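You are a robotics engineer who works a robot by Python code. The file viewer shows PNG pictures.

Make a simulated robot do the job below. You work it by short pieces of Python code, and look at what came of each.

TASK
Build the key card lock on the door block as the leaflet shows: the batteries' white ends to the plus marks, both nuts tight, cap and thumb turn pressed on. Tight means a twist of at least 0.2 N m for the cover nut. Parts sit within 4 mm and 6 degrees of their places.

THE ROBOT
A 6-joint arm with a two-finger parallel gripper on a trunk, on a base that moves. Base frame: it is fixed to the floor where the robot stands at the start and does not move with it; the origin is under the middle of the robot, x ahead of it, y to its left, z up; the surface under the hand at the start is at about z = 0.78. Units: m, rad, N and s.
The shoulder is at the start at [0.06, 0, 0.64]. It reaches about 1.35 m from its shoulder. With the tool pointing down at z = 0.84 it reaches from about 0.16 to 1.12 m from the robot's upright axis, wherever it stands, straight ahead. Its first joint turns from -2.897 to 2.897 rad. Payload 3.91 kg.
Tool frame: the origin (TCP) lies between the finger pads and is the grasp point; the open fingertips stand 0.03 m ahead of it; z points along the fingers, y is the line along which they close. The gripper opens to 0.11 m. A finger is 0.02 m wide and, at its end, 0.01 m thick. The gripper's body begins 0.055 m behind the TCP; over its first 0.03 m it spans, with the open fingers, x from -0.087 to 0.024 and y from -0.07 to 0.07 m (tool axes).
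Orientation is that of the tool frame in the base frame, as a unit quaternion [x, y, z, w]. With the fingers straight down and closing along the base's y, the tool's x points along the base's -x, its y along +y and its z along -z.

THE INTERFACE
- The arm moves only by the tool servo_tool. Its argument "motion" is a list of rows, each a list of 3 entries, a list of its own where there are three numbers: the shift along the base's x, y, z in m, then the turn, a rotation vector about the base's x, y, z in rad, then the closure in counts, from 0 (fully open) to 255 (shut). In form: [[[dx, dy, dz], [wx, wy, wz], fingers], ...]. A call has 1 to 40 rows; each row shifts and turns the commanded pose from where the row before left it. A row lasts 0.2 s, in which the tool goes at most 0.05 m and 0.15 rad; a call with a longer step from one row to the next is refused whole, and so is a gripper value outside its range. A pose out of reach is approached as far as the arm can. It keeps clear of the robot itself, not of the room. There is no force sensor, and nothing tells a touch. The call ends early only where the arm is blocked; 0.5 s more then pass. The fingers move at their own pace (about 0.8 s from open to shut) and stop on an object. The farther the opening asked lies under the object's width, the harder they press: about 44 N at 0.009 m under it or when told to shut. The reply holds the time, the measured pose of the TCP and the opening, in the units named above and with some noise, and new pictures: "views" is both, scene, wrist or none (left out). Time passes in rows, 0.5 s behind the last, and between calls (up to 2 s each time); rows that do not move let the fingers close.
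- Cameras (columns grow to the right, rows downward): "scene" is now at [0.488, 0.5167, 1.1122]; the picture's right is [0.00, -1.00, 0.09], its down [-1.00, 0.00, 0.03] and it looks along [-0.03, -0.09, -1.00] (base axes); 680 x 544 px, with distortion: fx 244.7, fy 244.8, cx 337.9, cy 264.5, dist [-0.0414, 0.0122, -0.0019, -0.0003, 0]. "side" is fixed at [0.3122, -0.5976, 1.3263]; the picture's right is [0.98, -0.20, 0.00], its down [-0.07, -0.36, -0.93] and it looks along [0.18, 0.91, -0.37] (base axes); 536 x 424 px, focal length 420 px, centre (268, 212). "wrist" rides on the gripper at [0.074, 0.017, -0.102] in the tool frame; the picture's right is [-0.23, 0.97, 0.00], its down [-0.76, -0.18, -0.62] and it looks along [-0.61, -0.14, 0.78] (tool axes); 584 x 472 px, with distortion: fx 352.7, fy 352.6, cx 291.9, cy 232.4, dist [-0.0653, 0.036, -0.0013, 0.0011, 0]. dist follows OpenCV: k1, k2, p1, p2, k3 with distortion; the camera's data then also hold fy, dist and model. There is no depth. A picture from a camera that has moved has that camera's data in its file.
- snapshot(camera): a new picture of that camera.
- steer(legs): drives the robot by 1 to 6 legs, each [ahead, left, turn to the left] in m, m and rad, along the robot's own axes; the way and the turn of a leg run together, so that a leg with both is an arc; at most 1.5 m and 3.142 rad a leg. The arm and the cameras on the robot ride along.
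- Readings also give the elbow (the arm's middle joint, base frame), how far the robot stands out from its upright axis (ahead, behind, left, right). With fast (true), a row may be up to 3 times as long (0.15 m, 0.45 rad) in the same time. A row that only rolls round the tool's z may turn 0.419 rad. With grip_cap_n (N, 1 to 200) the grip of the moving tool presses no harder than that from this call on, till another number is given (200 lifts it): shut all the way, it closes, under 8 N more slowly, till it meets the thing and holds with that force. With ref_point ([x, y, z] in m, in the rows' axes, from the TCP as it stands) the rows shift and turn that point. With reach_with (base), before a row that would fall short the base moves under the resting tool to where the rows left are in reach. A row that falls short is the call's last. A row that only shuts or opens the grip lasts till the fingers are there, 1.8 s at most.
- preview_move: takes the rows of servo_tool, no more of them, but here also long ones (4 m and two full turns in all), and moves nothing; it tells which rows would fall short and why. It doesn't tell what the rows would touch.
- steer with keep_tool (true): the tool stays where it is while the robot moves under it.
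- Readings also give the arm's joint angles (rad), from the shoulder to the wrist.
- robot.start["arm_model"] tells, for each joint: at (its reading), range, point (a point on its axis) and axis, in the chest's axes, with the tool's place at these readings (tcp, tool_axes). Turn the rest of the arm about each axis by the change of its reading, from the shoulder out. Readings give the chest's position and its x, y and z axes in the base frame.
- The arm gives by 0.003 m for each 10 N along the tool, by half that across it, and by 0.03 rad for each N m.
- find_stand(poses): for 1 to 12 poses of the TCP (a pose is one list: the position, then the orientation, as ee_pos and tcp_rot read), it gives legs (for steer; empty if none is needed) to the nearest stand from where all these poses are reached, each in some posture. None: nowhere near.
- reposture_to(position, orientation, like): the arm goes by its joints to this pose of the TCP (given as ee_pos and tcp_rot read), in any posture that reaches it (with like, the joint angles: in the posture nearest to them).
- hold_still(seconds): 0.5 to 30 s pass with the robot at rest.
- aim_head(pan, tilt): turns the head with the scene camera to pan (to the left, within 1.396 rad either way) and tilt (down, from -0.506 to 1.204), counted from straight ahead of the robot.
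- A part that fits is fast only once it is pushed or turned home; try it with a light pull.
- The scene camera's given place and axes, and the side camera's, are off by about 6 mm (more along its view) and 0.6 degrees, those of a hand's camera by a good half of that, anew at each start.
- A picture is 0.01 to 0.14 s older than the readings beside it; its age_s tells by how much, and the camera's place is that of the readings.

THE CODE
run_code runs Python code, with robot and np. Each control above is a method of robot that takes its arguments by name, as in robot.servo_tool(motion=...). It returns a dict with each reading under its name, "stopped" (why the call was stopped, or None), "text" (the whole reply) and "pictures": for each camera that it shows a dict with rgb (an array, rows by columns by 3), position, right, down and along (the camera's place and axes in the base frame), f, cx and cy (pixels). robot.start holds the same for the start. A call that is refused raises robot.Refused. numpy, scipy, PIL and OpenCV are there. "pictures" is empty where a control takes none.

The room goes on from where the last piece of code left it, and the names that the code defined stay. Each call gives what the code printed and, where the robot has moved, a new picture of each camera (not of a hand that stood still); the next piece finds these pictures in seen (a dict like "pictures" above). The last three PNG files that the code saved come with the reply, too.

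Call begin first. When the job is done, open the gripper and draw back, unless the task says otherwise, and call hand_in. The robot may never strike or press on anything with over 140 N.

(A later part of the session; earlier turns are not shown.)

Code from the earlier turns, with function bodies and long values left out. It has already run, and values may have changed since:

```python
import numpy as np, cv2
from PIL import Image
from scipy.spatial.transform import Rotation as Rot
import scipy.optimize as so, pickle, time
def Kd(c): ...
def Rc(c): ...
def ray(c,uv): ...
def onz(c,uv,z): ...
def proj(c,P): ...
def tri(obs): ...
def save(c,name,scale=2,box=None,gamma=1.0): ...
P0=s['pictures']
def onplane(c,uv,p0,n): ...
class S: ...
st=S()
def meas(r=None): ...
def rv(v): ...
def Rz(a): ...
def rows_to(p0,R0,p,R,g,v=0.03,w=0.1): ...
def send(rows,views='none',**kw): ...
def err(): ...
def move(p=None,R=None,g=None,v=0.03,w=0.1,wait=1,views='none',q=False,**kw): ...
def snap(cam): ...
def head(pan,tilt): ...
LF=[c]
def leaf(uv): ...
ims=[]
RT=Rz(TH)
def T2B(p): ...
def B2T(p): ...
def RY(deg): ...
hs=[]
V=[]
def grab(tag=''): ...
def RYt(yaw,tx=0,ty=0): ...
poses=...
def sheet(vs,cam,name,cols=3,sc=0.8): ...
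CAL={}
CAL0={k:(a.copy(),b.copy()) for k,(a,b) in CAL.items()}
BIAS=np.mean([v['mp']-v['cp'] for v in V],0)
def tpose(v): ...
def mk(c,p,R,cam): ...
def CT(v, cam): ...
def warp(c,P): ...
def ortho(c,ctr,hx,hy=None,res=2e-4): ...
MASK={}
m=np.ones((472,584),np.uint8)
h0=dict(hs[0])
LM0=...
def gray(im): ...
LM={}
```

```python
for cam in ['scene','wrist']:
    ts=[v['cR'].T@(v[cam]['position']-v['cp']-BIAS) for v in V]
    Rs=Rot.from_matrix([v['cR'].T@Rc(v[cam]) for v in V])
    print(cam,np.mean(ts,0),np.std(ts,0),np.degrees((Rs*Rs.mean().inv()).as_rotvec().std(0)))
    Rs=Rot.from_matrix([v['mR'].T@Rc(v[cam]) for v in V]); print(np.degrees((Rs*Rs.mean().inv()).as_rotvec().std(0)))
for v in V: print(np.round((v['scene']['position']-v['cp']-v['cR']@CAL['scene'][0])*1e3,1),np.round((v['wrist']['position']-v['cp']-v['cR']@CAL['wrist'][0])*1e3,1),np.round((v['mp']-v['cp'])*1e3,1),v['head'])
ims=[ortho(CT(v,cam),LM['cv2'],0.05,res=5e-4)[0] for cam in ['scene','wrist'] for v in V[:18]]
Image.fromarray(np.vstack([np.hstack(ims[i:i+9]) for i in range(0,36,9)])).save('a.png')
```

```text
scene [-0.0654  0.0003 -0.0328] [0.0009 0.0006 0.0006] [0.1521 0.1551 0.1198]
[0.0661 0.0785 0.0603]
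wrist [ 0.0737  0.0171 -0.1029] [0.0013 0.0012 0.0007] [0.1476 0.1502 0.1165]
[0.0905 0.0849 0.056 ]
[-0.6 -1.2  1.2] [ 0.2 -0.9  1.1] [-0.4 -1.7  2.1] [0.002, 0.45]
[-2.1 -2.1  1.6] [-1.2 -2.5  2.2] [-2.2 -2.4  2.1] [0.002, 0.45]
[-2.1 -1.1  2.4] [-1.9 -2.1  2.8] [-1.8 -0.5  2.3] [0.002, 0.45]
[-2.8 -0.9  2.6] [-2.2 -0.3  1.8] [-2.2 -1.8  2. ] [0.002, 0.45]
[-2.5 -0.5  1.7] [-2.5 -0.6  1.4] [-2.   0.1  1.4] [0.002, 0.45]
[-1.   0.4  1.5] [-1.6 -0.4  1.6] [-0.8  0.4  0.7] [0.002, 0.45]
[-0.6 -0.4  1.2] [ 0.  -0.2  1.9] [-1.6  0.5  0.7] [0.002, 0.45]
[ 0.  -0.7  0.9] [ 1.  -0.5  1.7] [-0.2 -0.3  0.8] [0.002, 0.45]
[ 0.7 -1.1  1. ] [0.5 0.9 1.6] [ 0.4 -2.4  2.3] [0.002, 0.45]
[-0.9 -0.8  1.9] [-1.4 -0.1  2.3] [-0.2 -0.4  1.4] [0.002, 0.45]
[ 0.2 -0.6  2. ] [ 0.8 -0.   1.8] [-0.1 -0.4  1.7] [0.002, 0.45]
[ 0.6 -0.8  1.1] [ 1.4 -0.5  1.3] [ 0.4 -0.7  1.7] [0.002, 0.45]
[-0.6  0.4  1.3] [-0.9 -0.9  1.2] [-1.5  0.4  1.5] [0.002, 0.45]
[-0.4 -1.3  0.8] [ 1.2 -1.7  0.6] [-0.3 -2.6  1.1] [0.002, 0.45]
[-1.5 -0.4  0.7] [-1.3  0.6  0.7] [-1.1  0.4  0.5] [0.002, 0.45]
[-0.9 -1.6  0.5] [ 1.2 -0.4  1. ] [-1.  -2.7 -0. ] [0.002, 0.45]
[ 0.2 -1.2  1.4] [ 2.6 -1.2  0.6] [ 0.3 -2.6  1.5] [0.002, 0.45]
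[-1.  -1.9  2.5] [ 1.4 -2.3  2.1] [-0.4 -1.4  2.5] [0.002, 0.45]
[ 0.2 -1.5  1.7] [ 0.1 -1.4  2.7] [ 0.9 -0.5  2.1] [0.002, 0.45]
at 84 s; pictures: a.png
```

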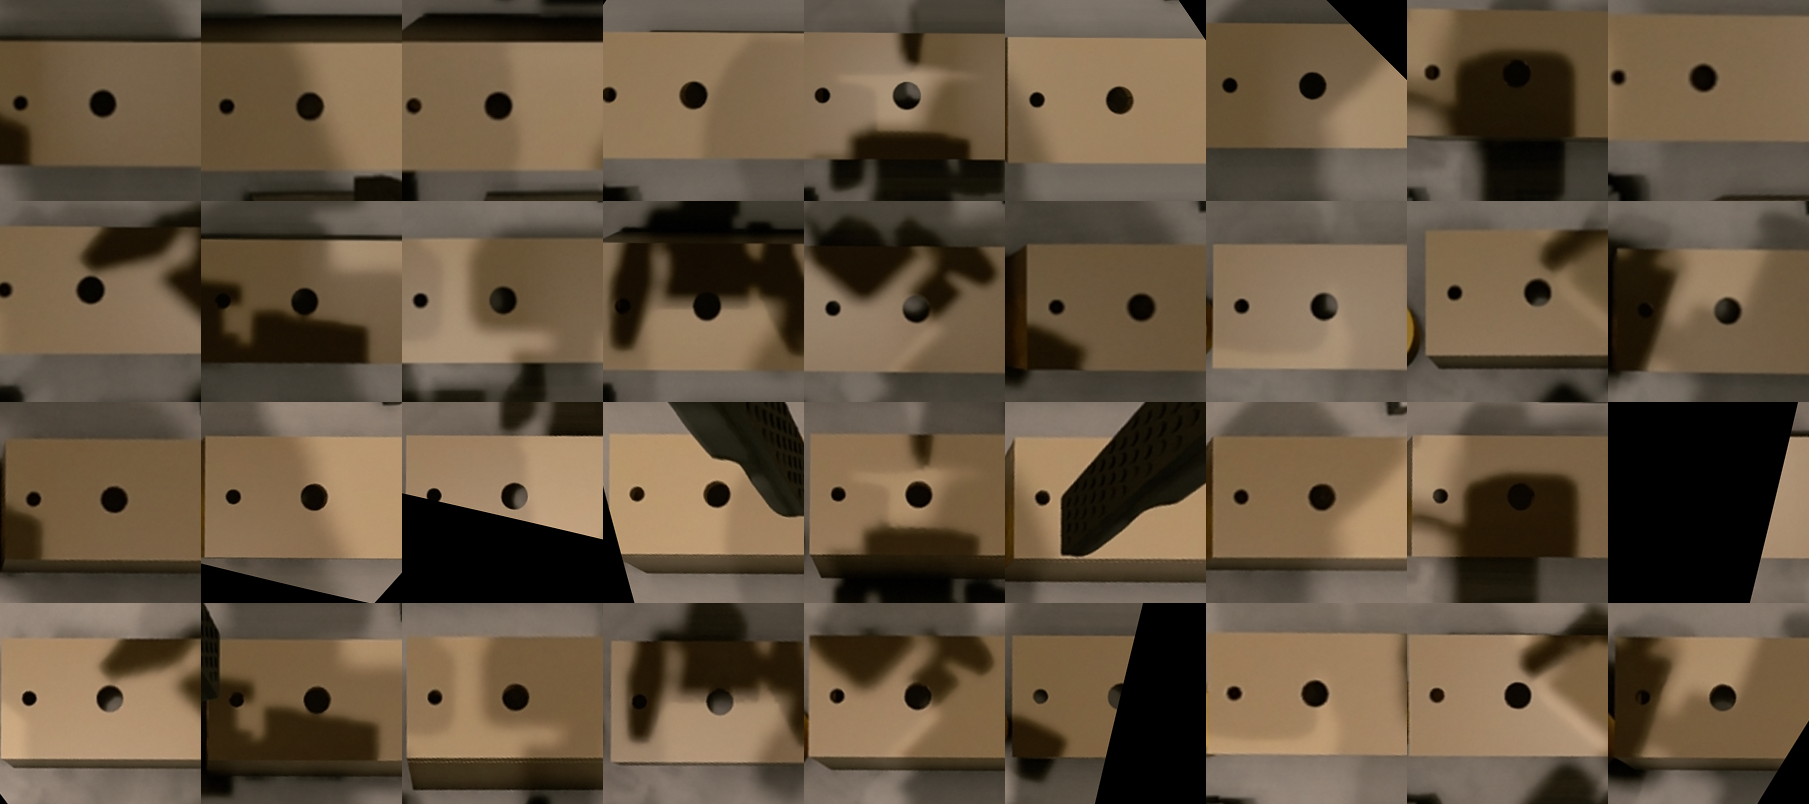

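```python
def vis(c,P,mg=8):
    q=proj(c,P); M=MASK[c['cam']]; H,W=M.shape; q=np.atleast_2d(q)
    return all(mg<a<W-mg and mg<b<H-mg and M[int(b),int(a)] for a,b in q)
def subpix(r):
    i,j=np.unravel_index(r.argmax(),r.shape)
    if i in(0,r.shape[0]-1) or j in(0,r.shape[1]-1): return None
    f=lambda a,b,c:0.5*(a-c)/(a-2*b+c)
    return i+f(*r[i-1:i+2,j]),j+f(*r[i,j-1:j+2]),r[i,j]
def match(c,P,t,h,srch,res):
    r=cv2.matchTemplate(gray(ortho(c,P,h+srch,res=res)[0]),t,cv2.TM_CCOEFF_NORMED)
    s_=subpix(r)
    if s_ is None: return None
    n=(r.shape[0]-1)/2
    Q=P-np.array([(s_[0]-n)*res,(s_[1]-n)*res,0]); return proj(c,Q),s_[2]
def BA(obs,LM,views,freepose=False,sp=0.0007,sr=0.002,intr=False):
    keys=sorted({o[2] for o in obs}); ki={k:i for i,k in enumerate(keys)}; nv=len(views)
    x0=np.r_[np.zeros(12),np.array([LM[k] for k in keys]).ravel(),np.zeros(6*nv if freepose else 0)]
    grp={}
    for i,cam,k,uv in obs: grp.setdefault((i,cam),[]).append((ki[k],*uv))
    grp={k:np.array(v) for k,v in grp.items()}
    base={k:(a.copy(),b.copy()) for k,(a,b) in CAL.items()}
    def unpack(x):
        for j,cam in enumerate(['scene','wrist']): CAL[cam]=(base[cam][0]+x[6*j:6*j+3],rv(x[6*j+3:6*j+6])@base[cam][1])
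        L=x[12:12+3*len(keys)].reshape(-1,3); D=x[12+3*len(keys):].reshape(-1,6) if freepose else np.zeros((nv,6))
        return L,D
    def res(x,sep=False):
        L,D=unpack(x); out=[]
        for (i,cam),a in grp.items():
            v=views[i]; c=mk(v[cam],v['cp']+BIAS+D[i,:3],rv(D[i,3:])@v['cR'],cam)
            out.append((proj(c,L[a[:,0].astype(int)])-a[:,1:]).ravel()/0.25)
        out=np.concatenate(out)
        if sep: return out*0.25
        return np.r_[out,(D[:,:3]/sp).ravel(),(D[:,3:]/sr).ravel()]
    sol=so.least_squares(res,x0,loss='soft_l1',f_scale=2,x_scale=1e-3,max_nfev=25)
    L,D=unpack(sol.x); e=res(sol.x,True)
    for k in keys: LM[k]=L[ki[k]]
    print('n',len(obs),'median px',np.median(abs(e)),'rms',e.std())
    for cam in CAL: print(cam,CAL[cam][0],np.round((CAL[cam][0]-CAL0[cam][0])*1e3,2),np.degrees(Rot.from_matrix(CAL[cam][1]@CAL0[cam][1].T).as_rotvec()))
    return D
def collect(keys,TP,srch,thr=0.75,views=None,h=0.008,res=3e-4):
    obs=[]
    for k in keys:
        for i,v in enumerate(views or V):
            for cam in ['scene','wrist']:
                c=CT(v,cam)
                if not vis(c,LM[k]+np.array([[1,1,0],[1,-1,0],[-1,1,0],[-1,-1,0]])*h): continue
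                m=match(c,LM[k],TP[k],h,srch,res)
                if m and m[1]>thr: obs.append((i,cam,k,m[0]))
    return obs
ks=['cv1','cv2','cv3','cv4','lab1','lab2','lab3','lab4','txt','txt2']
for k in ks: LM[k]=onz(h0,np.array(LM0[k])/2-0.25,0.811)
TP={k:gray(ortho(h0,LM[k],0.008,res=3e-4)[0]) for k in ks}
obs=collect(ks,TP,0.015); D=BA(obs,LM,V)
for k in ks: print(k,LM[k])
```

```text
n 189 median px 0.6245490876984334 rms 1.2958561064409457
scene [-0.0638 -0.0041 -0.033 ] [ 1.95 -4.03 -0.16] [ 0.5529 -1.3053 -0.6751]
wrist [ 0.0749  0.0153 -0.1066] [ 1.44 -1.97 -3.74] [-0.1911 -0.4911 -0.7591]
cv1 [0.5803 0.127  0.8154]
cv2 [0.5801 0.0869 0.8152]
cv3 [0.5807 0.0228 0.8157]
cv4 [ 0.5821 -0.1689  0.8154]
lab1 [ 0.5998 -0.042   0.8159]
lab2 [ 0.562  -0.042   0.8157]
lab3 [ 0.6007 -0.1352  0.8162]
lab4 [ 0.562  -0.1349  0.8165]
txt [ 0.5805 -0.0639  0.8163]
txt2 [ 0.5805 -0.1109  0.8168]
at 84 s; pictures: none, as the robot has not moved
```

```python
def medpatch(P,h=0.008,res=3e-4,views=None,cams=('scene','wrist'),color=False):
    ps=[]
    for v in views or V:
        for cam in cams:
            c=CT(v,cam)
            if vis(c,P+np.array([[1,1,0],[1,-1,0],[-1,1,0],[-1,-1,0]])*h):
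                im=ortho(c,P,h,res=res)[0]
                if color: ps.append(im)
                else:
                    g=gray(im); ps.append((g-g.mean())/(g.std()+1e-3))
    ps=np.array(ps); return np.median(ps,0).astype(np.float32),ps
ok=[k for k in LM0 if k not in ks]
for k in ok:
    c0=CT(V[0],'scene'); best=[]
    for z in np.arange(0.78,0.845,0.001):
        P=onz(h0,np.array(LM0[k])/2-0.25,z)+np.array([0.003,-0.007,0])
        t,ps=medpatch(P,0.008,5e-4); best.append(((ps*t).mean(),z,len(ps),P))
    b=max(best,key=lambda a:a[0]); LM[k]=b[3]; print(k,np.round(b[:3],3),b[3])
allk=list(LM0)
for it in range(2):
    TP={k:medpatch(LM[k])[0] for k in allk}
    obs=collect(allk,TP,0.003,0.85); D=BA(obs,LM,V,freepose=True,sp=0.001,sr=0.003)
    for v,d in zip(V,D): v['p']=v['cp']+BIAS+d[:3]; v['R']=rv(d[3:])@v['cR']
for v,d in zip(V,D): print(np.round((v['p']-v['cp'])*1e3,1),np.round((v['mp']-v['p'])*1e3,1),np.round(np.degrees(d[3:]),2),np.round(np.degrees(Rot.from_matrix(v['mR']@v['R'].T).as_rotvec()),2))
Image.fromarray(np.vstack([np.hstack([cv2.resize(medpatch(LM[k],color=True)[0].astype(np.uint8),None,fx=3,fy=3) for k in allk[i:i+7]]) for i in range(0,28,7)])).save('a.png')
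```

```text
case1 [ 0.63   0.819 16.   ] [0.4955 0.2344 0.819 ]
case2 [ 0.626  0.819 24.   ] [0.4994 0.1696 0.819 ]
yel [ 0.653  0.8   29.   ] [0.5673 0.1735 0.8   ]
lev [ 0.75   0.819 21.   ] [0.5961 0.2516 0.819 ]
pl1 [ 0.537  0.809 22.   ] [0.6784 0.1685 0.809 ]
pl2 [ 0.733  0.806 24.   ] [0.6807 0.1294 0.806 ]
pl3 [ 0.697  0.802 22.   ] [0.6844 0.0656 0.802 ]
plus1 [ 0.541  0.792 30.   ] [0.5025 0.0923 0.792 ]
plus2 [ 0.528  0.792 24.   ] [0.4842 0.0922 0.792 ]
plus3 [ 0.286  0.801 28.   ] [0.5051 0.042  0.801 ]
plus4 [ 0.384  0.792 26.   ] [0.4846 0.0384 0.792 ]
min1 [ 0.461  0.791 26.   ] [0.5025 0.003  0.791 ]
min2 [ 0.547  0.792 26.   ] [0.4849 0.0033 0.792 ]
red [ 0.683  0.801 15.   ] [0.7407 0.1622 0.801 ]
nut1 [ 0.614  0.801 14.   ] [ 0.6594 -0.1585  0.801 ]
nut2 [ 0.633  0.8   12.   ] [ 0.523  -0.1733  0.8   ]
pcb [ 0.52   0.789 22.   ] [0.4588 0.037  0.789 ]
pl4 [0.801 0.793 9.   ] [ 0.693  -0.1203  0.793 ]
n 438 median px 0.22128081181107007 rms 0.5879765952926753
scene [-0.0652 -0.0046 -0.0316] [ 0.55 -4.56  1.21] [ 0.6118 -0.9054 -0.4472]
wrist [ 0.0726  0.0156 -0.1063] [-0.84 -1.68 -3.47] [-0.1643 -0.1202 -0.3958]
n 461 median px 0.22673877853597446 rms 0.5757365750407416
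scene [-0.0653 -0.0046 -0.0314] [ 0.45 -4.52  1.43] [ 0.619  -0.8871 -0.4032]
wrist [ 0.0722  0.0157 -0.1063] [-1.24 -1.58 -3.48] [-0.1587 -0.0109 -0.3793]
[-0.6 -1.8  1.3] [0.2 0.1 0.8] [ 0.09 -0.21  0.02] [0.15 0.12 0.04]
[-1.7 -2.4  1.4] [-0.5 -0.1  0.7] [ 0.   -0.09  0.02] [0.24 0.   0.04]
[-1.7 -1.3  2.3] [-0.1  0.8  0. ] [ 0.03 -0.1   0.01] [0.08 0.11 0.16]
[-2.3 -1.5  2.4] [ 0.1 -0.3 -0.4] [ 0.22 -0.23 -0.02] [-0.1   0.24  0.19]
[-1.9 -0.8  1.6] [-0.   0.9 -0.2] [ 0.01 -0.11 -0.02] [0.1  0.12 0.2 ]
[-0.6  0.4  1.1] [-0.1  0.  -0.4] [-0.29  0.02  0.14] [ 0.3  -0.13  0.04]
[-1.2 -0.7  1.9] [-0.4  1.3 -1.2] [ 0.07  0.05 -0.09] [ 0.19 -0.    0.1 ]
[ 0.1 -0.8  1.1] [-0.2  0.6 -0.3] [0.04 0.4  0.36] [ 0.19 -0.3  -0.18]
[ 0.  -0.6  2. ] [ 0.4 -1.8  0.3] [-0.08  0.14  0.4 ] [ 0.32 -0.03 -0.22]
[-0.6 -1.1  2. ] [ 0.4  0.7 -0.6] [-0.34 -0.01 -0.02] [ 0.41 -0.03 -0.  ]
[ 0.3 -1.   2.8] [-0.4  0.6 -1.1] [ 0.2   0.04 -0.14] [-0.02  0.25  0.22]
[ 0.1 -1.   1.6] [0.2 0.3 0.1] [ 0.1   0.16 -0.3 ] [ 0.01 -0.06  0.21]
[0.  0.2 0.9] [-1.6  0.3  0.6] [ 0.11 -0.09 -0.1 ] [0.27 0.06 0.02]
[ 0.4 -1.2  0.8] [-0.7 -1.4  0.3] [-0.04  0.4   0.03] [0.18 0.07 0.1 ]
[-1.4  0.5 -0.3] [ 0.4 -0.   0.8] [-0.26 -0.32 -0.11] [0.17 0.39 0.13]
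[-1.  -0.9  0.4] [ 0.  -1.8 -0.4] [-0.24  0.15  0.04] [-0.06  0.35  0.02]
[-1.3 -1.3  0.7] [ 1.6 -1.2  0.8] [-0.01 -0.16  0.04] [-0.27  0.47 -0.17]
[-0.1 -1.1  2.1] [-0.3 -0.3  0.4] [ 0.12 -0.03  0.11] [0.19 0.09 0.26]
[-0.5 -1.6  1.8] [1.4 1.1 0.3] [ 0.16  0.07 -0.13] [0.1  0.15 0.13]
at 84 s; pictures: a.png
```

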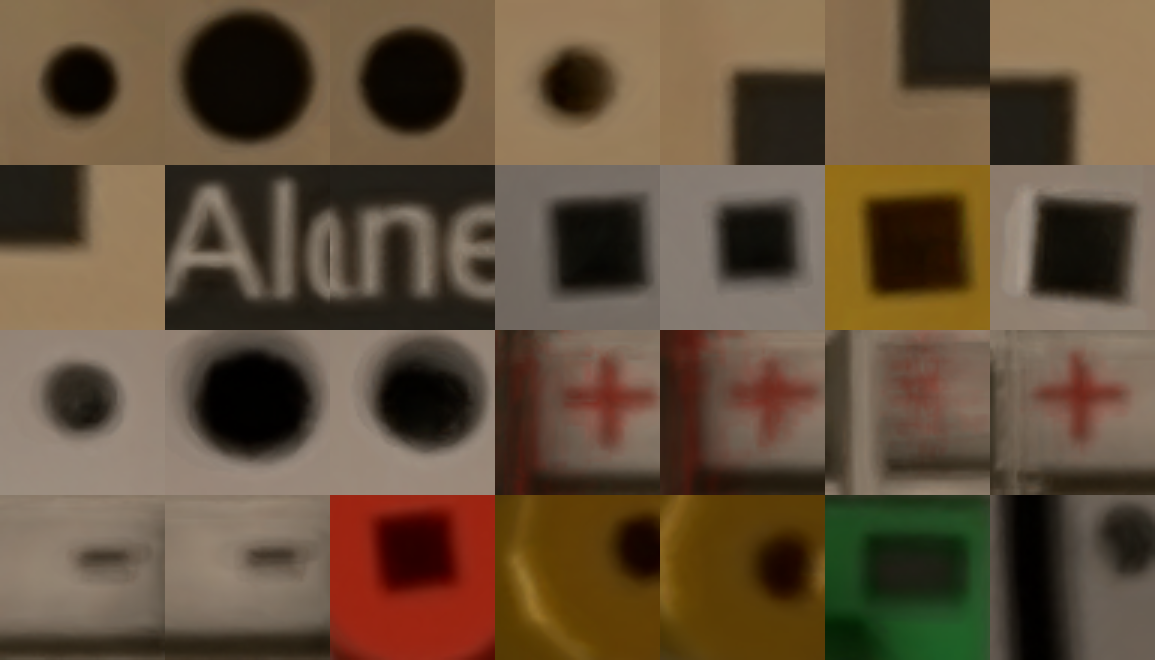

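```python
for k in allk:
    e=[np.linalg.norm(proj(CT(V[i],cam),LM[k])-uv) for i,cam,kk,uv in obs if kk==k]
    print(k,LM[k],len(e),np.round(np.median(e),2) if e else None)
good=['cv1','cv2','cv3','cv4','lab1','lab2','lab3','lab4','txt','txt2','case1','case2','yel','lev','pl1','red','pcb']
def locate(v,keys,TP,srch=0.003,thr=0.85,sp=0.0015,sr=0.003,pr=False):
    ob=collect(keys,TP,srch,thr,views=[v])
    if len(ob)<2: print('locate: too few',len(ob)); return None
    def res(x):
        out=[(proj(mk(v[cam],v['cp']+BIAS+x[:3],rv(x[3:])@v['cR'],cam),LM[k])-uv)/0.25 for i,cam,k,uv in ob]
        return np.r_[np.ravel(out),x[:3]/sp,x[3:]/sr]
    sol=so.least_squares(res,np.zeros(6),loss='soft_l1',f_scale=2,x_scale=1e-3); x=sol.x
    v['p']=v['cp']+BIAS+x[:3]; v['R']=rv(x[3:])@v['cR']
    if pr: print('n',len(ob),'res',np.round(np.median(abs(sol.fun[:-6]))*0.25,2),'dp',np.round(B2T(v['p']-v['cp'])*1e3,2),'dr',np.round(np.degrees(B2T(x[3:])),2))
    return x
p0=np.array([0.56,0.10,0.89])
move(T2B(p0+[0,0,0.05]),RY(0),wait=0); move(T2B(p0),RY(0),wait=2)
n0=len(V)
for d in [(0,0,0),(.5,0,0),(1,0,0),(1.5,0,0),(1,0,0),(.5,0,0),(0,0,0),(0,.5,0),(0,1,0),(0,1.5,0),(0,1,0),(0,.5,0),(0,0,0),(0,0,-1),(0,0,-3),(0,0,-10),(0,0,0)]:
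    move(T2B(p0+np.array(d)*1e-3),wait=1,q=True); v=grab('step'); print(d,end=' '); locate(v,good,TP,pr=True)
```

```text
cv1 [0.5806 0.1266 0.815 ] 27 0.69
cv2 [0.5802 0.0867 0.8149] 28 0.55
cv3 [0.5805 0.0227 0.8151] 30 0.56
cv4 [ 0.5811 -0.1689  0.8154] 9 0.24
lab1 [ 0.5995 -0.0423  0.8154] 22 0.36
lab2 [ 0.5615 -0.0421  0.8152] 24 0.42
lab3 [ 0.6    -0.1365  0.8149] 14 0.27
lab4 [ 0.561  -0.1359  0.8154] 13 0.34
txt [ 0.5799 -0.0643  0.8156] 16 0.24
txt2 [ 0.5797 -0.1115  0.8156] 19 0.3
case1 [0.4971 0.2337 0.8184] 14 0.42
case2 [0.5002 0.1695 0.8183] 20 0.39
yel [0.5677 0.1726 0.7997] 21 0.53
lev [0.5968 0.2507 0.8185] 21 0.57
pl1 [0.6782 0.1668 0.8088] 21 0.7
pl2 [0.6805 0.1279 0.805 ] 21 0.62
pl3 [0.6836 0.0649 0.8022] 19 0.67
plus1 [0.5017 0.0932 0.79  ] 7 0.44
plus2 [0.484  0.0929 0.7911] 6 0.4
plus3 [0.5035 0.0408 0.7978] 7 0.5
plus4 [0.4841 0.0371 0.7904] 7 0.61
min1 [0.5028 0.0038 0.7914] 17 0.43
min2 [0.4847 0.0039 0.7913] 17 0.46
red [0.7402 0.1603 0.8002] 16 0.57
nut1 [ 0.658  -0.159   0.8006] 13 0.23
nut2 [ 0.5222 -0.1724  0.8006] 12 0.2
pcb [0.4588 0.0369 0.7883] 11 0.35
pl4 [ 0.6914 -0.1199  0.7934] 9 0.51
t 85.1 at [0.5269 0.2139 0.942 ] err mm [-0.1 -0.3  2. ] deg [ 0.35 -0.08 -0.29] w 0.11
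t 86.1 at [0.5253 0.2125 0.8917] err mm [-1.7 -1.7  1.7] deg [ 0.35 -0.08 -0.18] w 0.11
(0, 0, 0) n 11 res 0.19 dp [-1.4  -1.19  2.2 ] dr [ 0.24 -0.26 -0.28]
(0.5, 0, 0) n 11 res 0.16 dp [-0.98 -1.82  2.07] dr [ 0.24 -0.26 -0.27]
(1, 0, 0) n 11 res 0.18 dp [-0.32 -1.5   1.85] dr [ 0.21 -0.19 -0.29]
(1.5, 0, 0) n 12 res 0.18 dp [-0.97 -1.53  1.85] dr [ 0.23 -0.24 -0.28]
(1, 0, 0) n 12 res 0.16 dp [-0.46 -1.53  1.85] dr [ 0.23 -0.24 -0.28]
(0.5, 0, 0) n 11 res 0.19 dp [-0.02 -1.54  1.92] dr [ 0.25 -0.3  -0.29]
(0, 0, 0) n 11 res 0.19 dp [-0.58 -1.2   1.69] dr [ 0.25 -0.3  -0.28]
(0, 0.5, 0) n 11 res 0.21 dp [-0.57 -1.7   1.74] dr [ 0.25 -0.31 -0.28]
(0, 1, 0) n 11 res 0.21 dp [-0.64 -1.57  2.39] dr [ 0.24 -0.29 -0.28]
(0, 1.5, 0) n 11 res 0.23 dp [-0.61 -1.76  2.01] dr [ 0.23 -0.25 -0.28]
(0, 1, 0) n 11 res 0.23 dp [-0.59 -1.25  2.  ] dr [ 0.23 -0.24 -0.28]
(0, 0.5, 0) n 11 res 0.18 dp [-0.74 -1.93  2.5 ] dr [ 0.24 -0.29 -0.26]
(0, 0, 0) n 11 res 0.2 dp [-0.72 -1.43  2.49] dr [ 0.23 -0.28 -0.26]
(0, 0, -1) n 11 res 0.21 dp [-0.64 -1.08  1.28] dr [ 0.23 -0.24 -0.28]
(0, 0, -3) n 11 res 0.21 dp [-0.83 -1.71  2.06] dr [ 0.25 -0.3  -0.26]
(0, 0, -10) n 9 res 0.15 dp [-0.77 -1.64  1.55] dr [ 0.23 -0.21 -0.29]
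(0, 0, 0) n 11 res 0.18 dp [ 0.08 -1.22  1.51] dr [ 0.25 -0.29 -0.27]
at 100 s; pictures: scene, wrist, side
```

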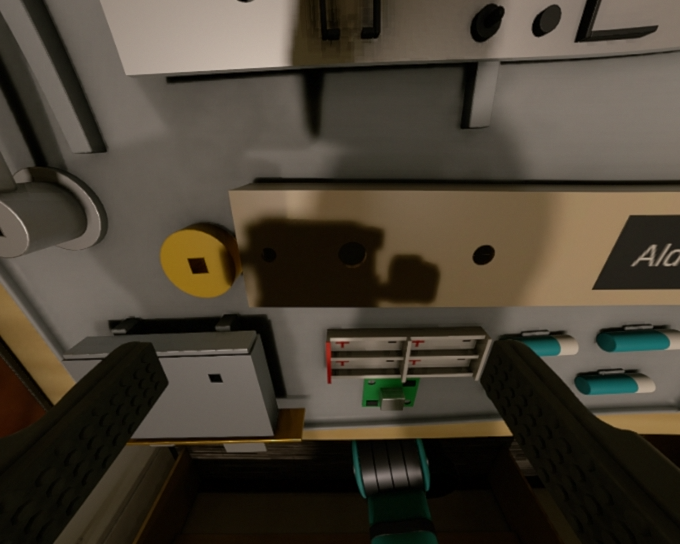

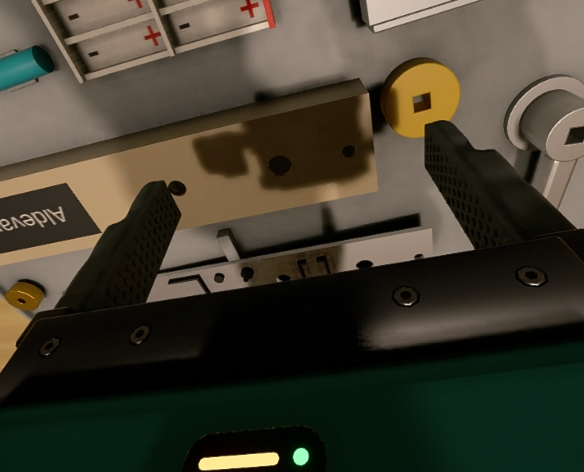

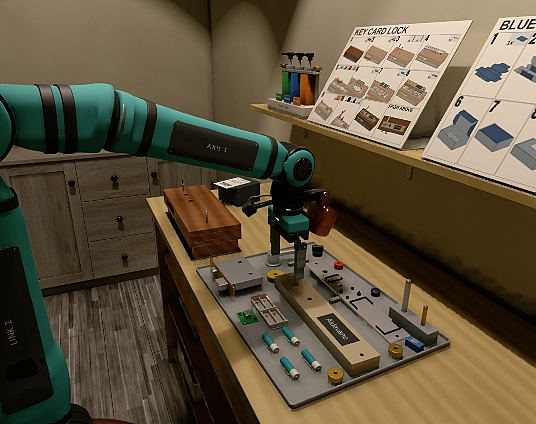

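```python
move(T2B([0.55,0.12,1.0]),RY(0),wait=0)
nD=len(V)
for p,y,tx,ty in [((0.47,0.42,1.0),0,0,0),((0.46,0.56,1.0),0,0,0),((0.46,0.70,0.99),0,0,0),((0.39,0.68,0.98),0,0,0),((0.33,0.67,0.97),0,0,0),((0.33,0.67,0.93),0,0,-30)]:
    move(T2B(p),RYt(y,tx,ty),wait=2); v=grab('door')
sheet(V[nD:],'scene','a.png'); sheet(V[nD:],'wrist','b.png',sc=1)
```

```text
t 101.7 at [0.5142 0.2288 1.0025] err mm [ 1.2 -2.9  2.5] deg [ 0.35 -0.08 -0.18] w 0.11
t 104.4 at [0.3719 0.5085 1.0017] err mm [-0.5 -0.   1.7] deg [ 0.24 -0.09 -0.07] w 0.11
t 106.3 at [0.3313 0.6429 1.0026] err mm [-2.2 -0.5  2.6] deg [ 0.35 -0.08 -0.18] w 0.11
t 108.1 at [0.3045 0.7805 0.9938] err mm [0.1 0.2 3.8] deg [ 0.37 -0.19 -0.18] w 0.11
t 110.0 at [0.2398 0.7462 0.9833] err mm [-0.3 -0.   3.3] deg [ 0.47 -0.07 -0.18] w 0.11
t 111.4 at [0.1833 0.7243 0.9731] err mm [-0.2  0.3  3.1] deg [ 0.47 -0.07 -0.18] w 0.11
t 113.5 at [0.1827 0.724  0.9323] err mm [-0.8  0.   2.3] deg [-0.    0.17  0.36] w 0.11
at 114 s; pictures: scene, wrist, side, a.png, b.png
```

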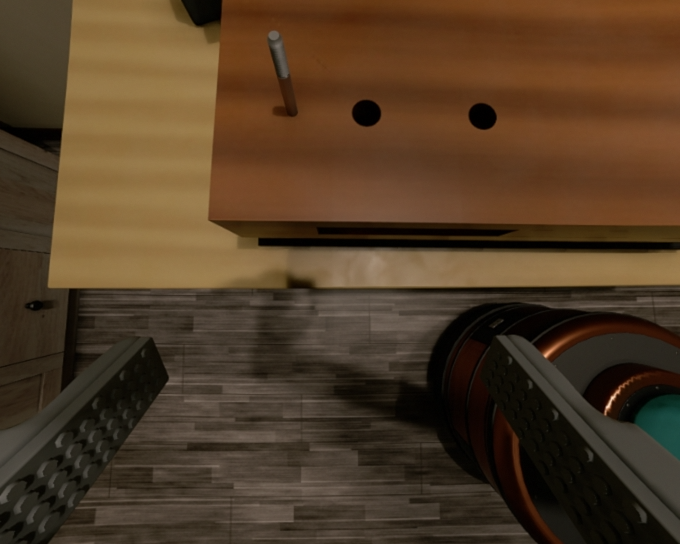

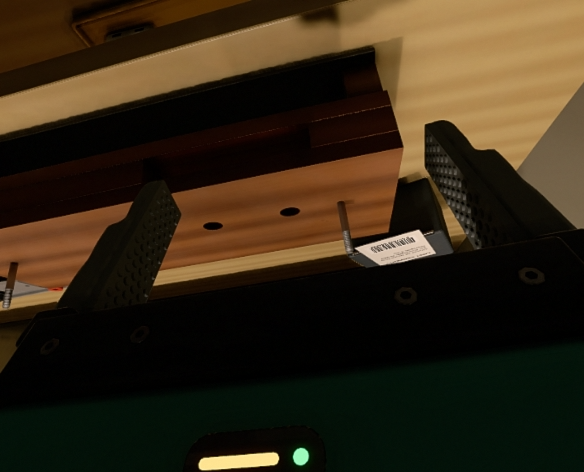

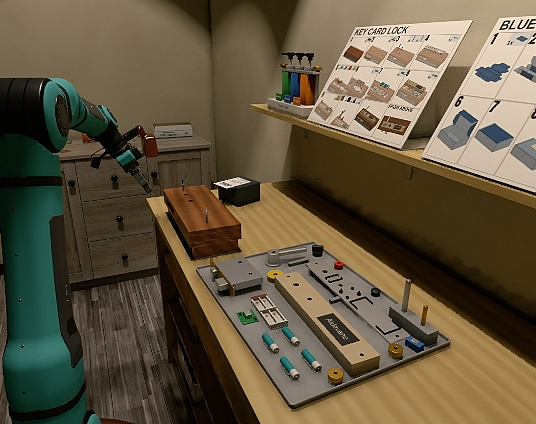

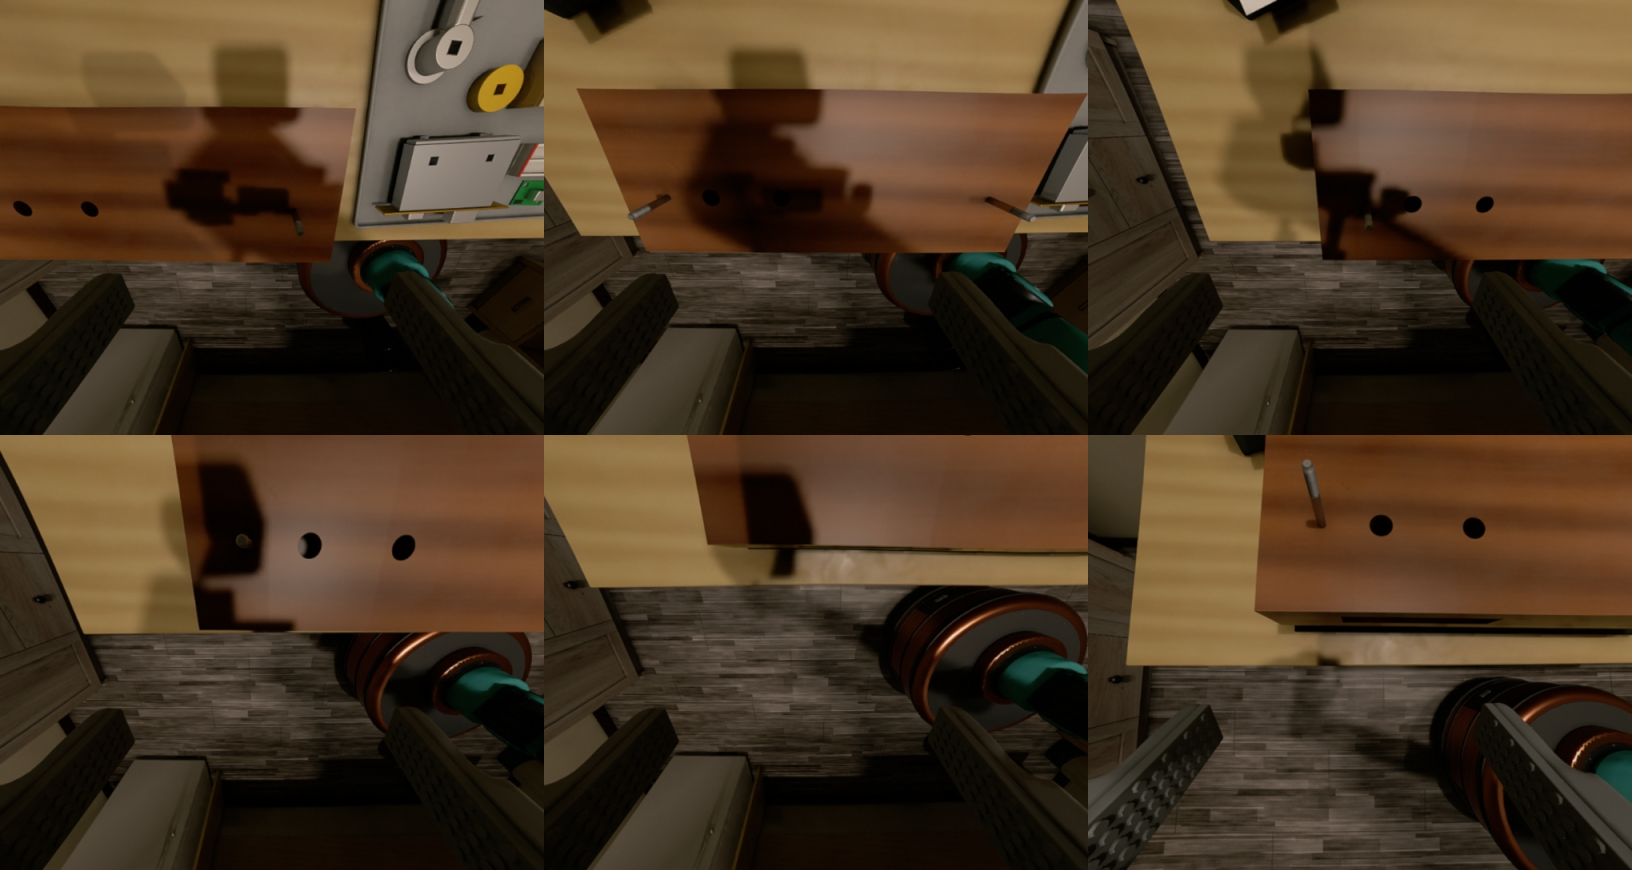

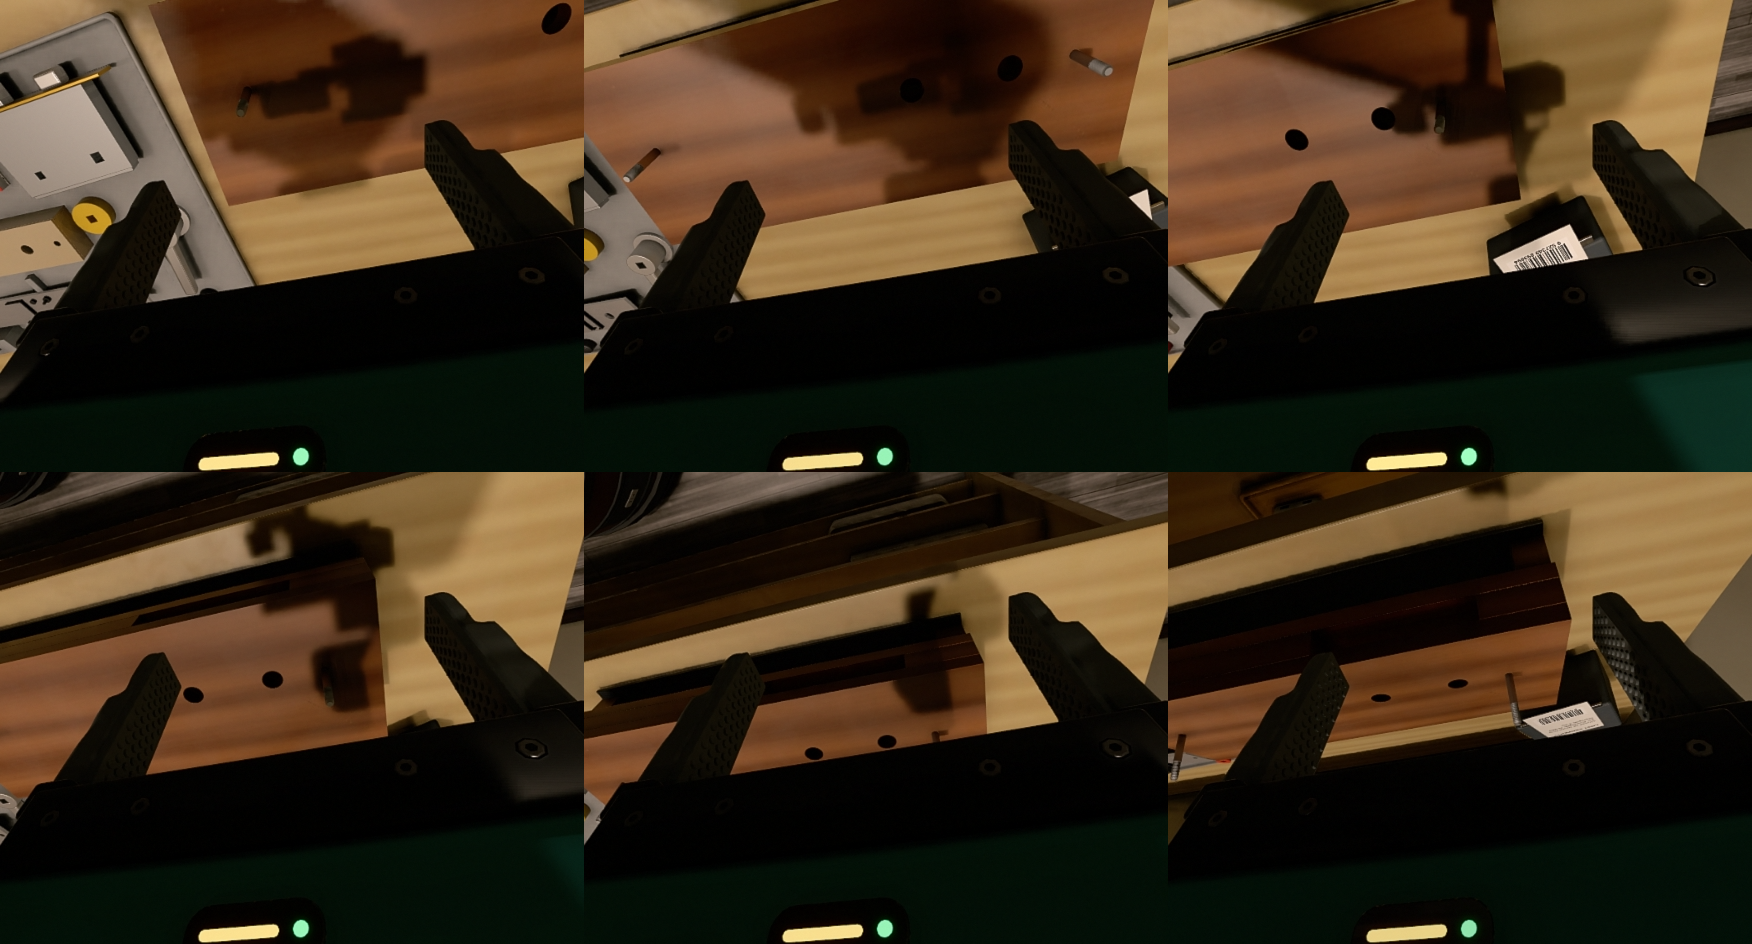

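```python
def TR(*ob):
    p,e=tri([(CT(V[i],cam),np.array(uv,float)) for i,cam,uv in ob]); print(p,[x.tolist() for x in e]); return p
i=len(V)-1
h1=TR((i,'scene',(366.5,112.5)),(i,'wrist',(289.5,211.5)),(i-2,'wrist',(272,207)),(i-3,'wrist',(215,118)))
h2=TR((i,'scene',(482.5,116)),(i,'wrist',(213,225.5)),(i-2,'wrist',(193,222)),(i-3,'wrist',(128.5,139)))
c1=TR((i,'scene',(208,219)),(i,'wrist',(403,147)),(i-2,'wrist',(375,100)))
s1=TR((i,'scene',(274,36)),(i,'wrist',(350,251)),(i-4,'wrist',(524,71)))
if c1[0]>0.40:
    move(T2B([0.335,0.66,0.875]),RYt(0,0,-60),wait=2); v=grab('door')
    save(v['scene'],'a.png',2,gamma=0.5); save(v['wrist'],'b.png',2.5,box=(0,0,584,320),gamma=0.45)
```

```text
[0.459  0.6483 0.8708] [[-0.2, 4.2], [-0.6, 1.3], [0.1, 0.5], [1.4, 1.1]]
[0.4591 0.5851 0.8704] [[0.2, 3.5], [-0.6, 1.2], [0.3, 0.4], [2.1, 0.8]]
[0.4007 0.7301 0.8687] [[-0.6, 6.3], [-0.8, -1.0], [0.7, 6.0]]
[0.462  0.6881 0.9089] [[-0.6, 3.7], [-1.4, 0.4], [1.7, 1.4]]
t 115.6 at [0.1901 0.7153 0.8786] err mm [-0.4  0.1  3.6] deg [-0.14  0.31  0.13] w 0.11
at 116 s; pictures: scene, wrist, side, a.png, b.png
```

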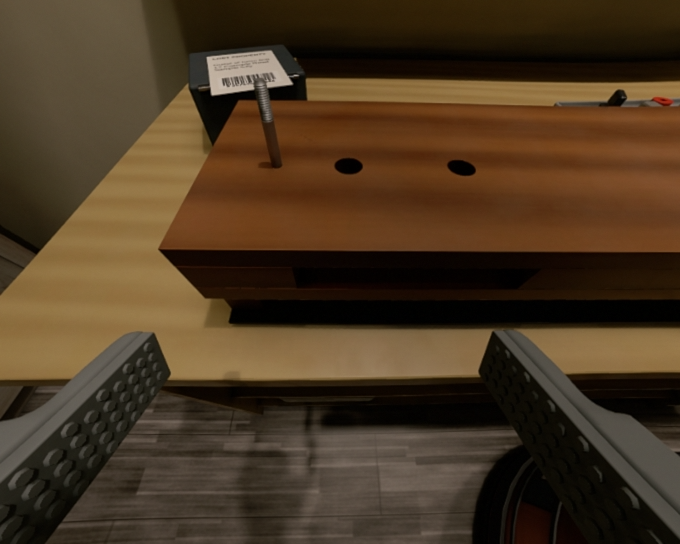

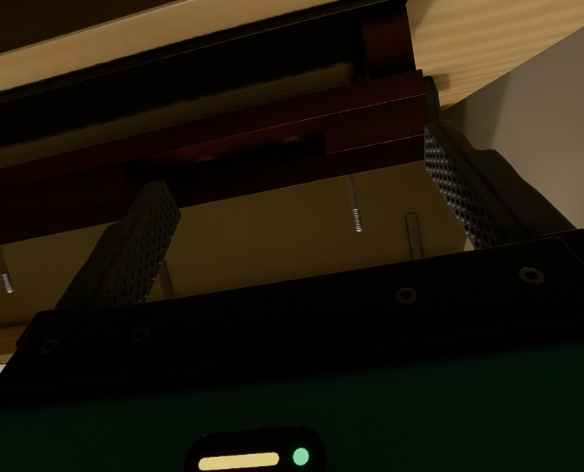

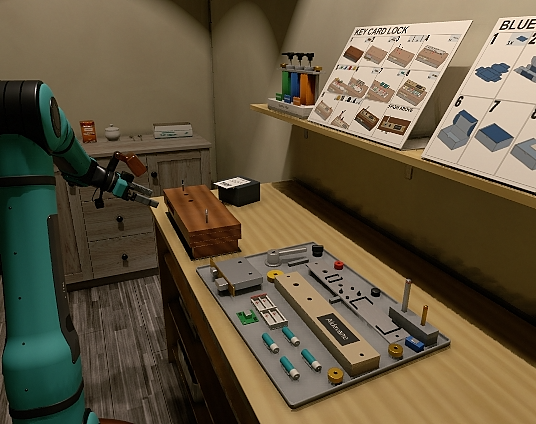

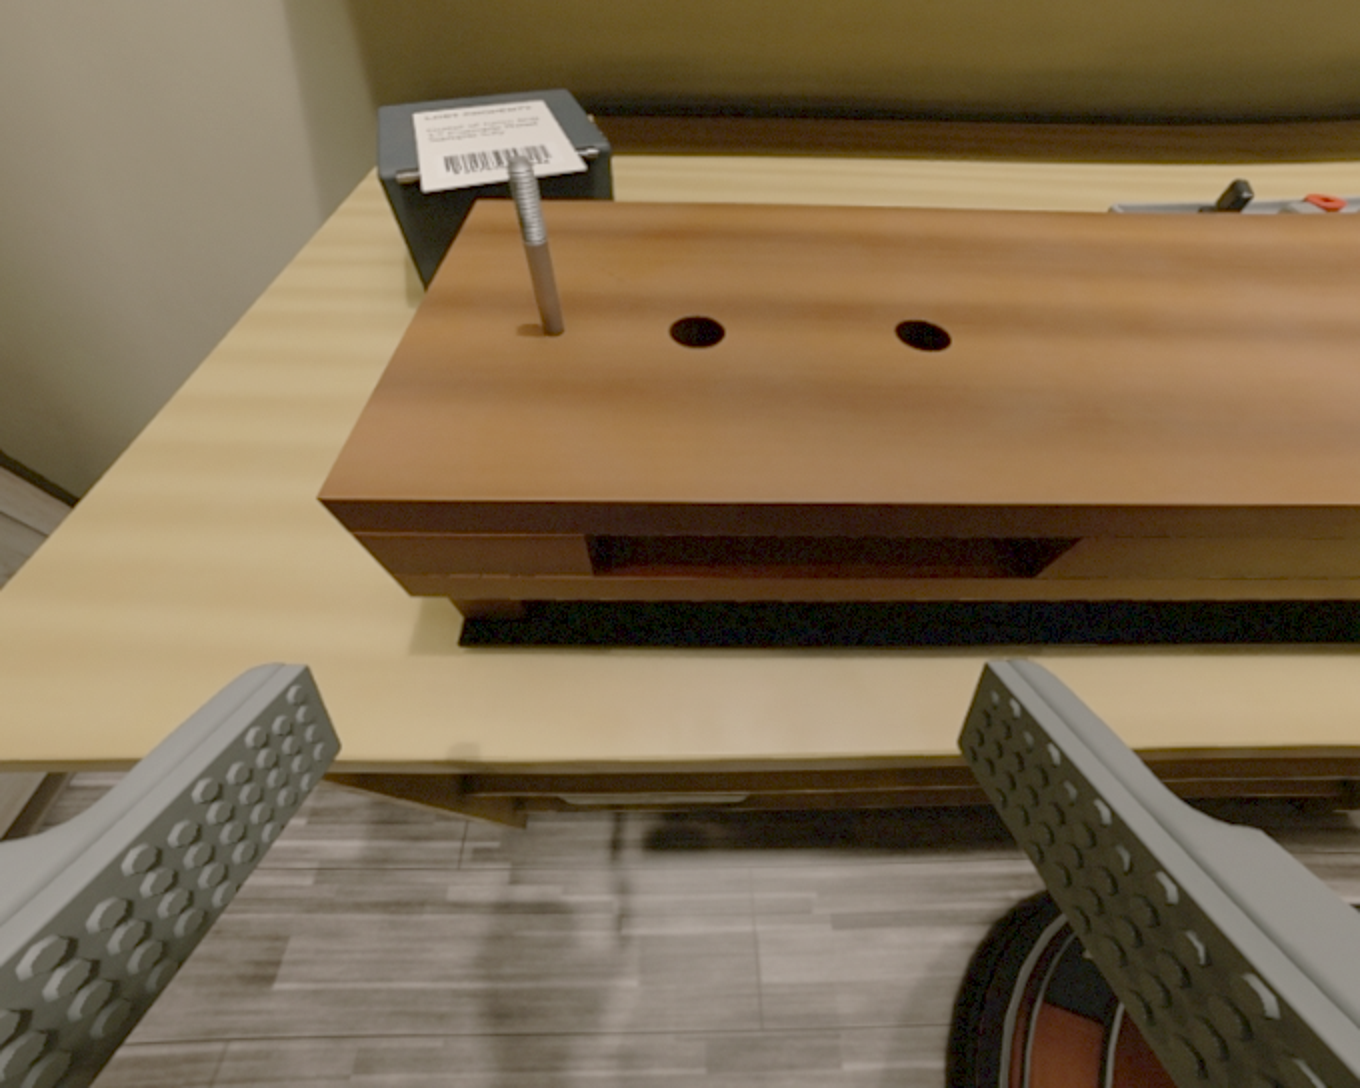

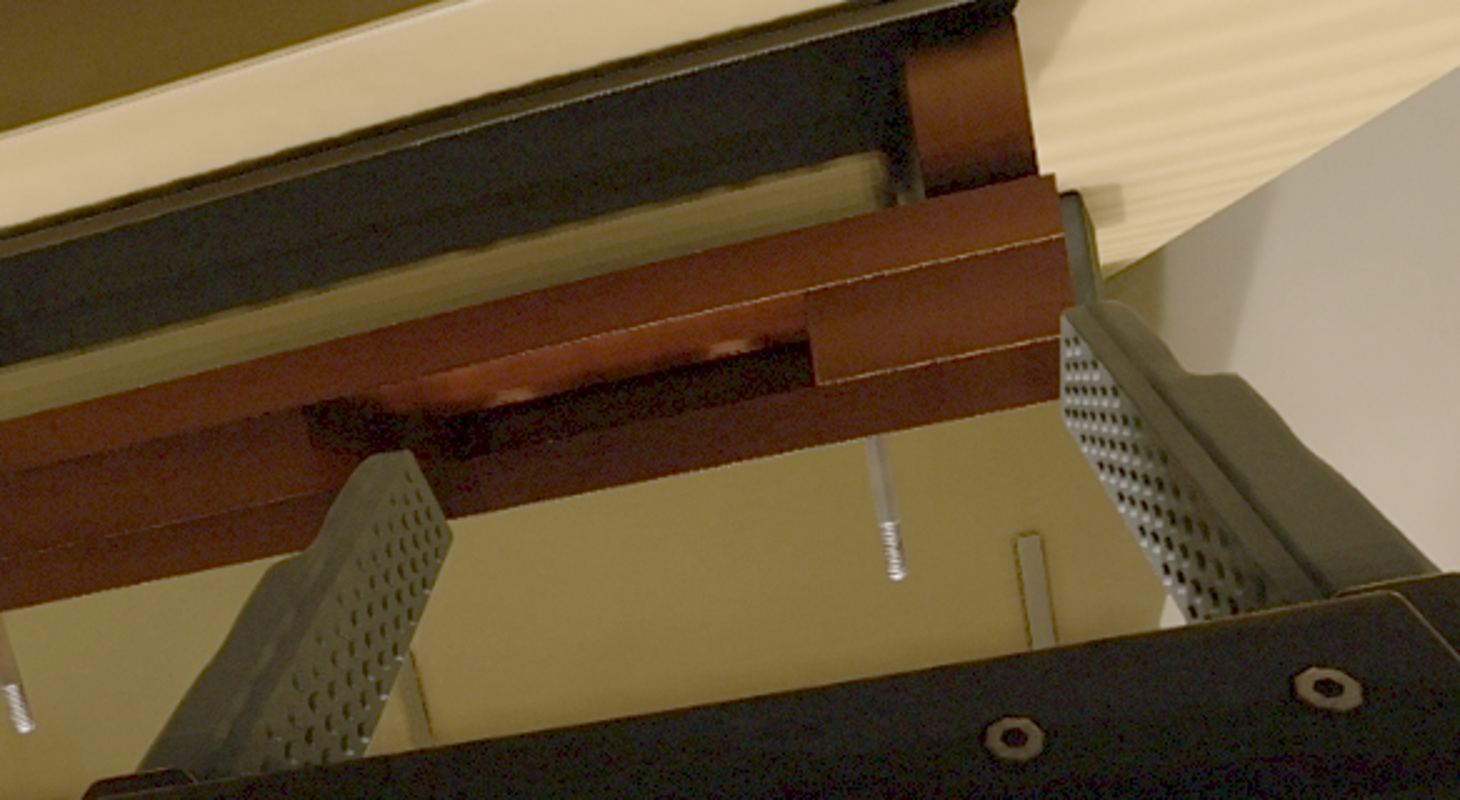

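```python
for i,v in enumerate(V):
    if v['tag']=='step' and i>20: continue
    d=Rot.from_matrix(CAL0['scene'][1].T@v['mR'].T@Rc(v['scene'])).as_rotvec()
    print(i,v['head'],np.round(np.degrees(d),2),np.round(RT.T@v['cR'][:,2],2))
ims=[(255*(v['scene']['rgb'][320:400,120:190]/255.)**0.5).astype(np.uint8) for v in V[:19]+V[-9:]]
im=np.vstack([np.hstack(ims[i:i+7]) for i in range(0,28,7)]); save(im,'a.png',3)
```

```text
0 [0.002, 0.45] [-0.03  0.09 -0.05] [-0.  0. -1.]
1 [0.002, 0.45] [-0.03  0.1  -0.05] [-0.  0. -1.]
2 [0.002, 0.45] [ 0.11 -0.07 -0.01] [-0.  0. -1.]
3 [0.002, 0.45] [ 0.12 -0.09 -0.01] [-0.  0. -1.]
4 [0.002, 0.45] [ 0.11 -0.06  0.01] [-0.  0. -1.]
5 [0.002, 0.45] [ 0.   -0.14 -0.04] [-0.  0. -1.]
6 [0.002, 0.45] [-0.05  0.02  0.04] [-0.  0. -1.]
7 [0.002, 0.45] [ 0.07 -0.   -0.  ] [ 0.  0. -1.]
8 [0.002, 0.45] [ 0.07  0.02 -0.04] [ 0.  0. -1.]
9 [0.002, 0.45] [ 0.1   0.02 -0.01] [-0.    0.26 -0.97]
10 [0.002, 0.45] [ 0.04 -0.02  0.09] [-0.   -0.34 -0.94]
11 [0.002, 0.45] [-0.09 -0.05  0.06] [ 0.34  0.   -0.94]
12 [0.002, 0.45] [-0.09  0.09 -0.04] [-0.31  0.   -0.95]
13 [0.002, 0.45] [-0.05  0.06 -0.03] [-0. -0. -1.]
14 [0.002, 0.45] [-0.06  0.05  0.06] [-0. -0. -1.]
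15 [0.002, 0.45] [ 0.05  0.12 -0.06] [-0.    0.21 -0.98]
16 [0.002, 0.45] [-0.05 -0.01 -0.04] [ 0. -0. -1.]
17 [0.002, 0.45] [-0.12  0.02  0.09] [ 0.21 -0.   -0.98]
18 [0.002, 0.45] [-0.1  -0.15  0.02] [-0.    0.31 -0.95]
19 [0.002, 0.45] [ 0.04 -0.03 -0.07] [-0. -0. -1.]
20 [0.002, 0.45] [ 0.04 -0.03 -0.08] [-0. -0. -1.]
36 [0.002, 0.45] [-0.08  0.06  0.09] [-0. -0. -1.]
37 [0.002, 0.45] [0.03 0.07 0.09] [-0. -0. -1.]
38 [0.002, 0.45] [ 0.02  0.1  -0.02] [-0. -0. -1.]
39 [0.002, 0.45] [ 0.04  0.1  -0.01] [-0. -0. -1.]
40 [0.002, 0.45] [ 0.03  0.1  -0.01] [-0. -0. -1.]
41 [0.002, 0.45] [-0.07  0.    0.11] [ 0.5   0.   -0.87]
42 [0.002, 0.45] [0.02 0.02 0.02] [ 0.87 -0.   -0.5 ]
at 116 s; pictures: a.png
```

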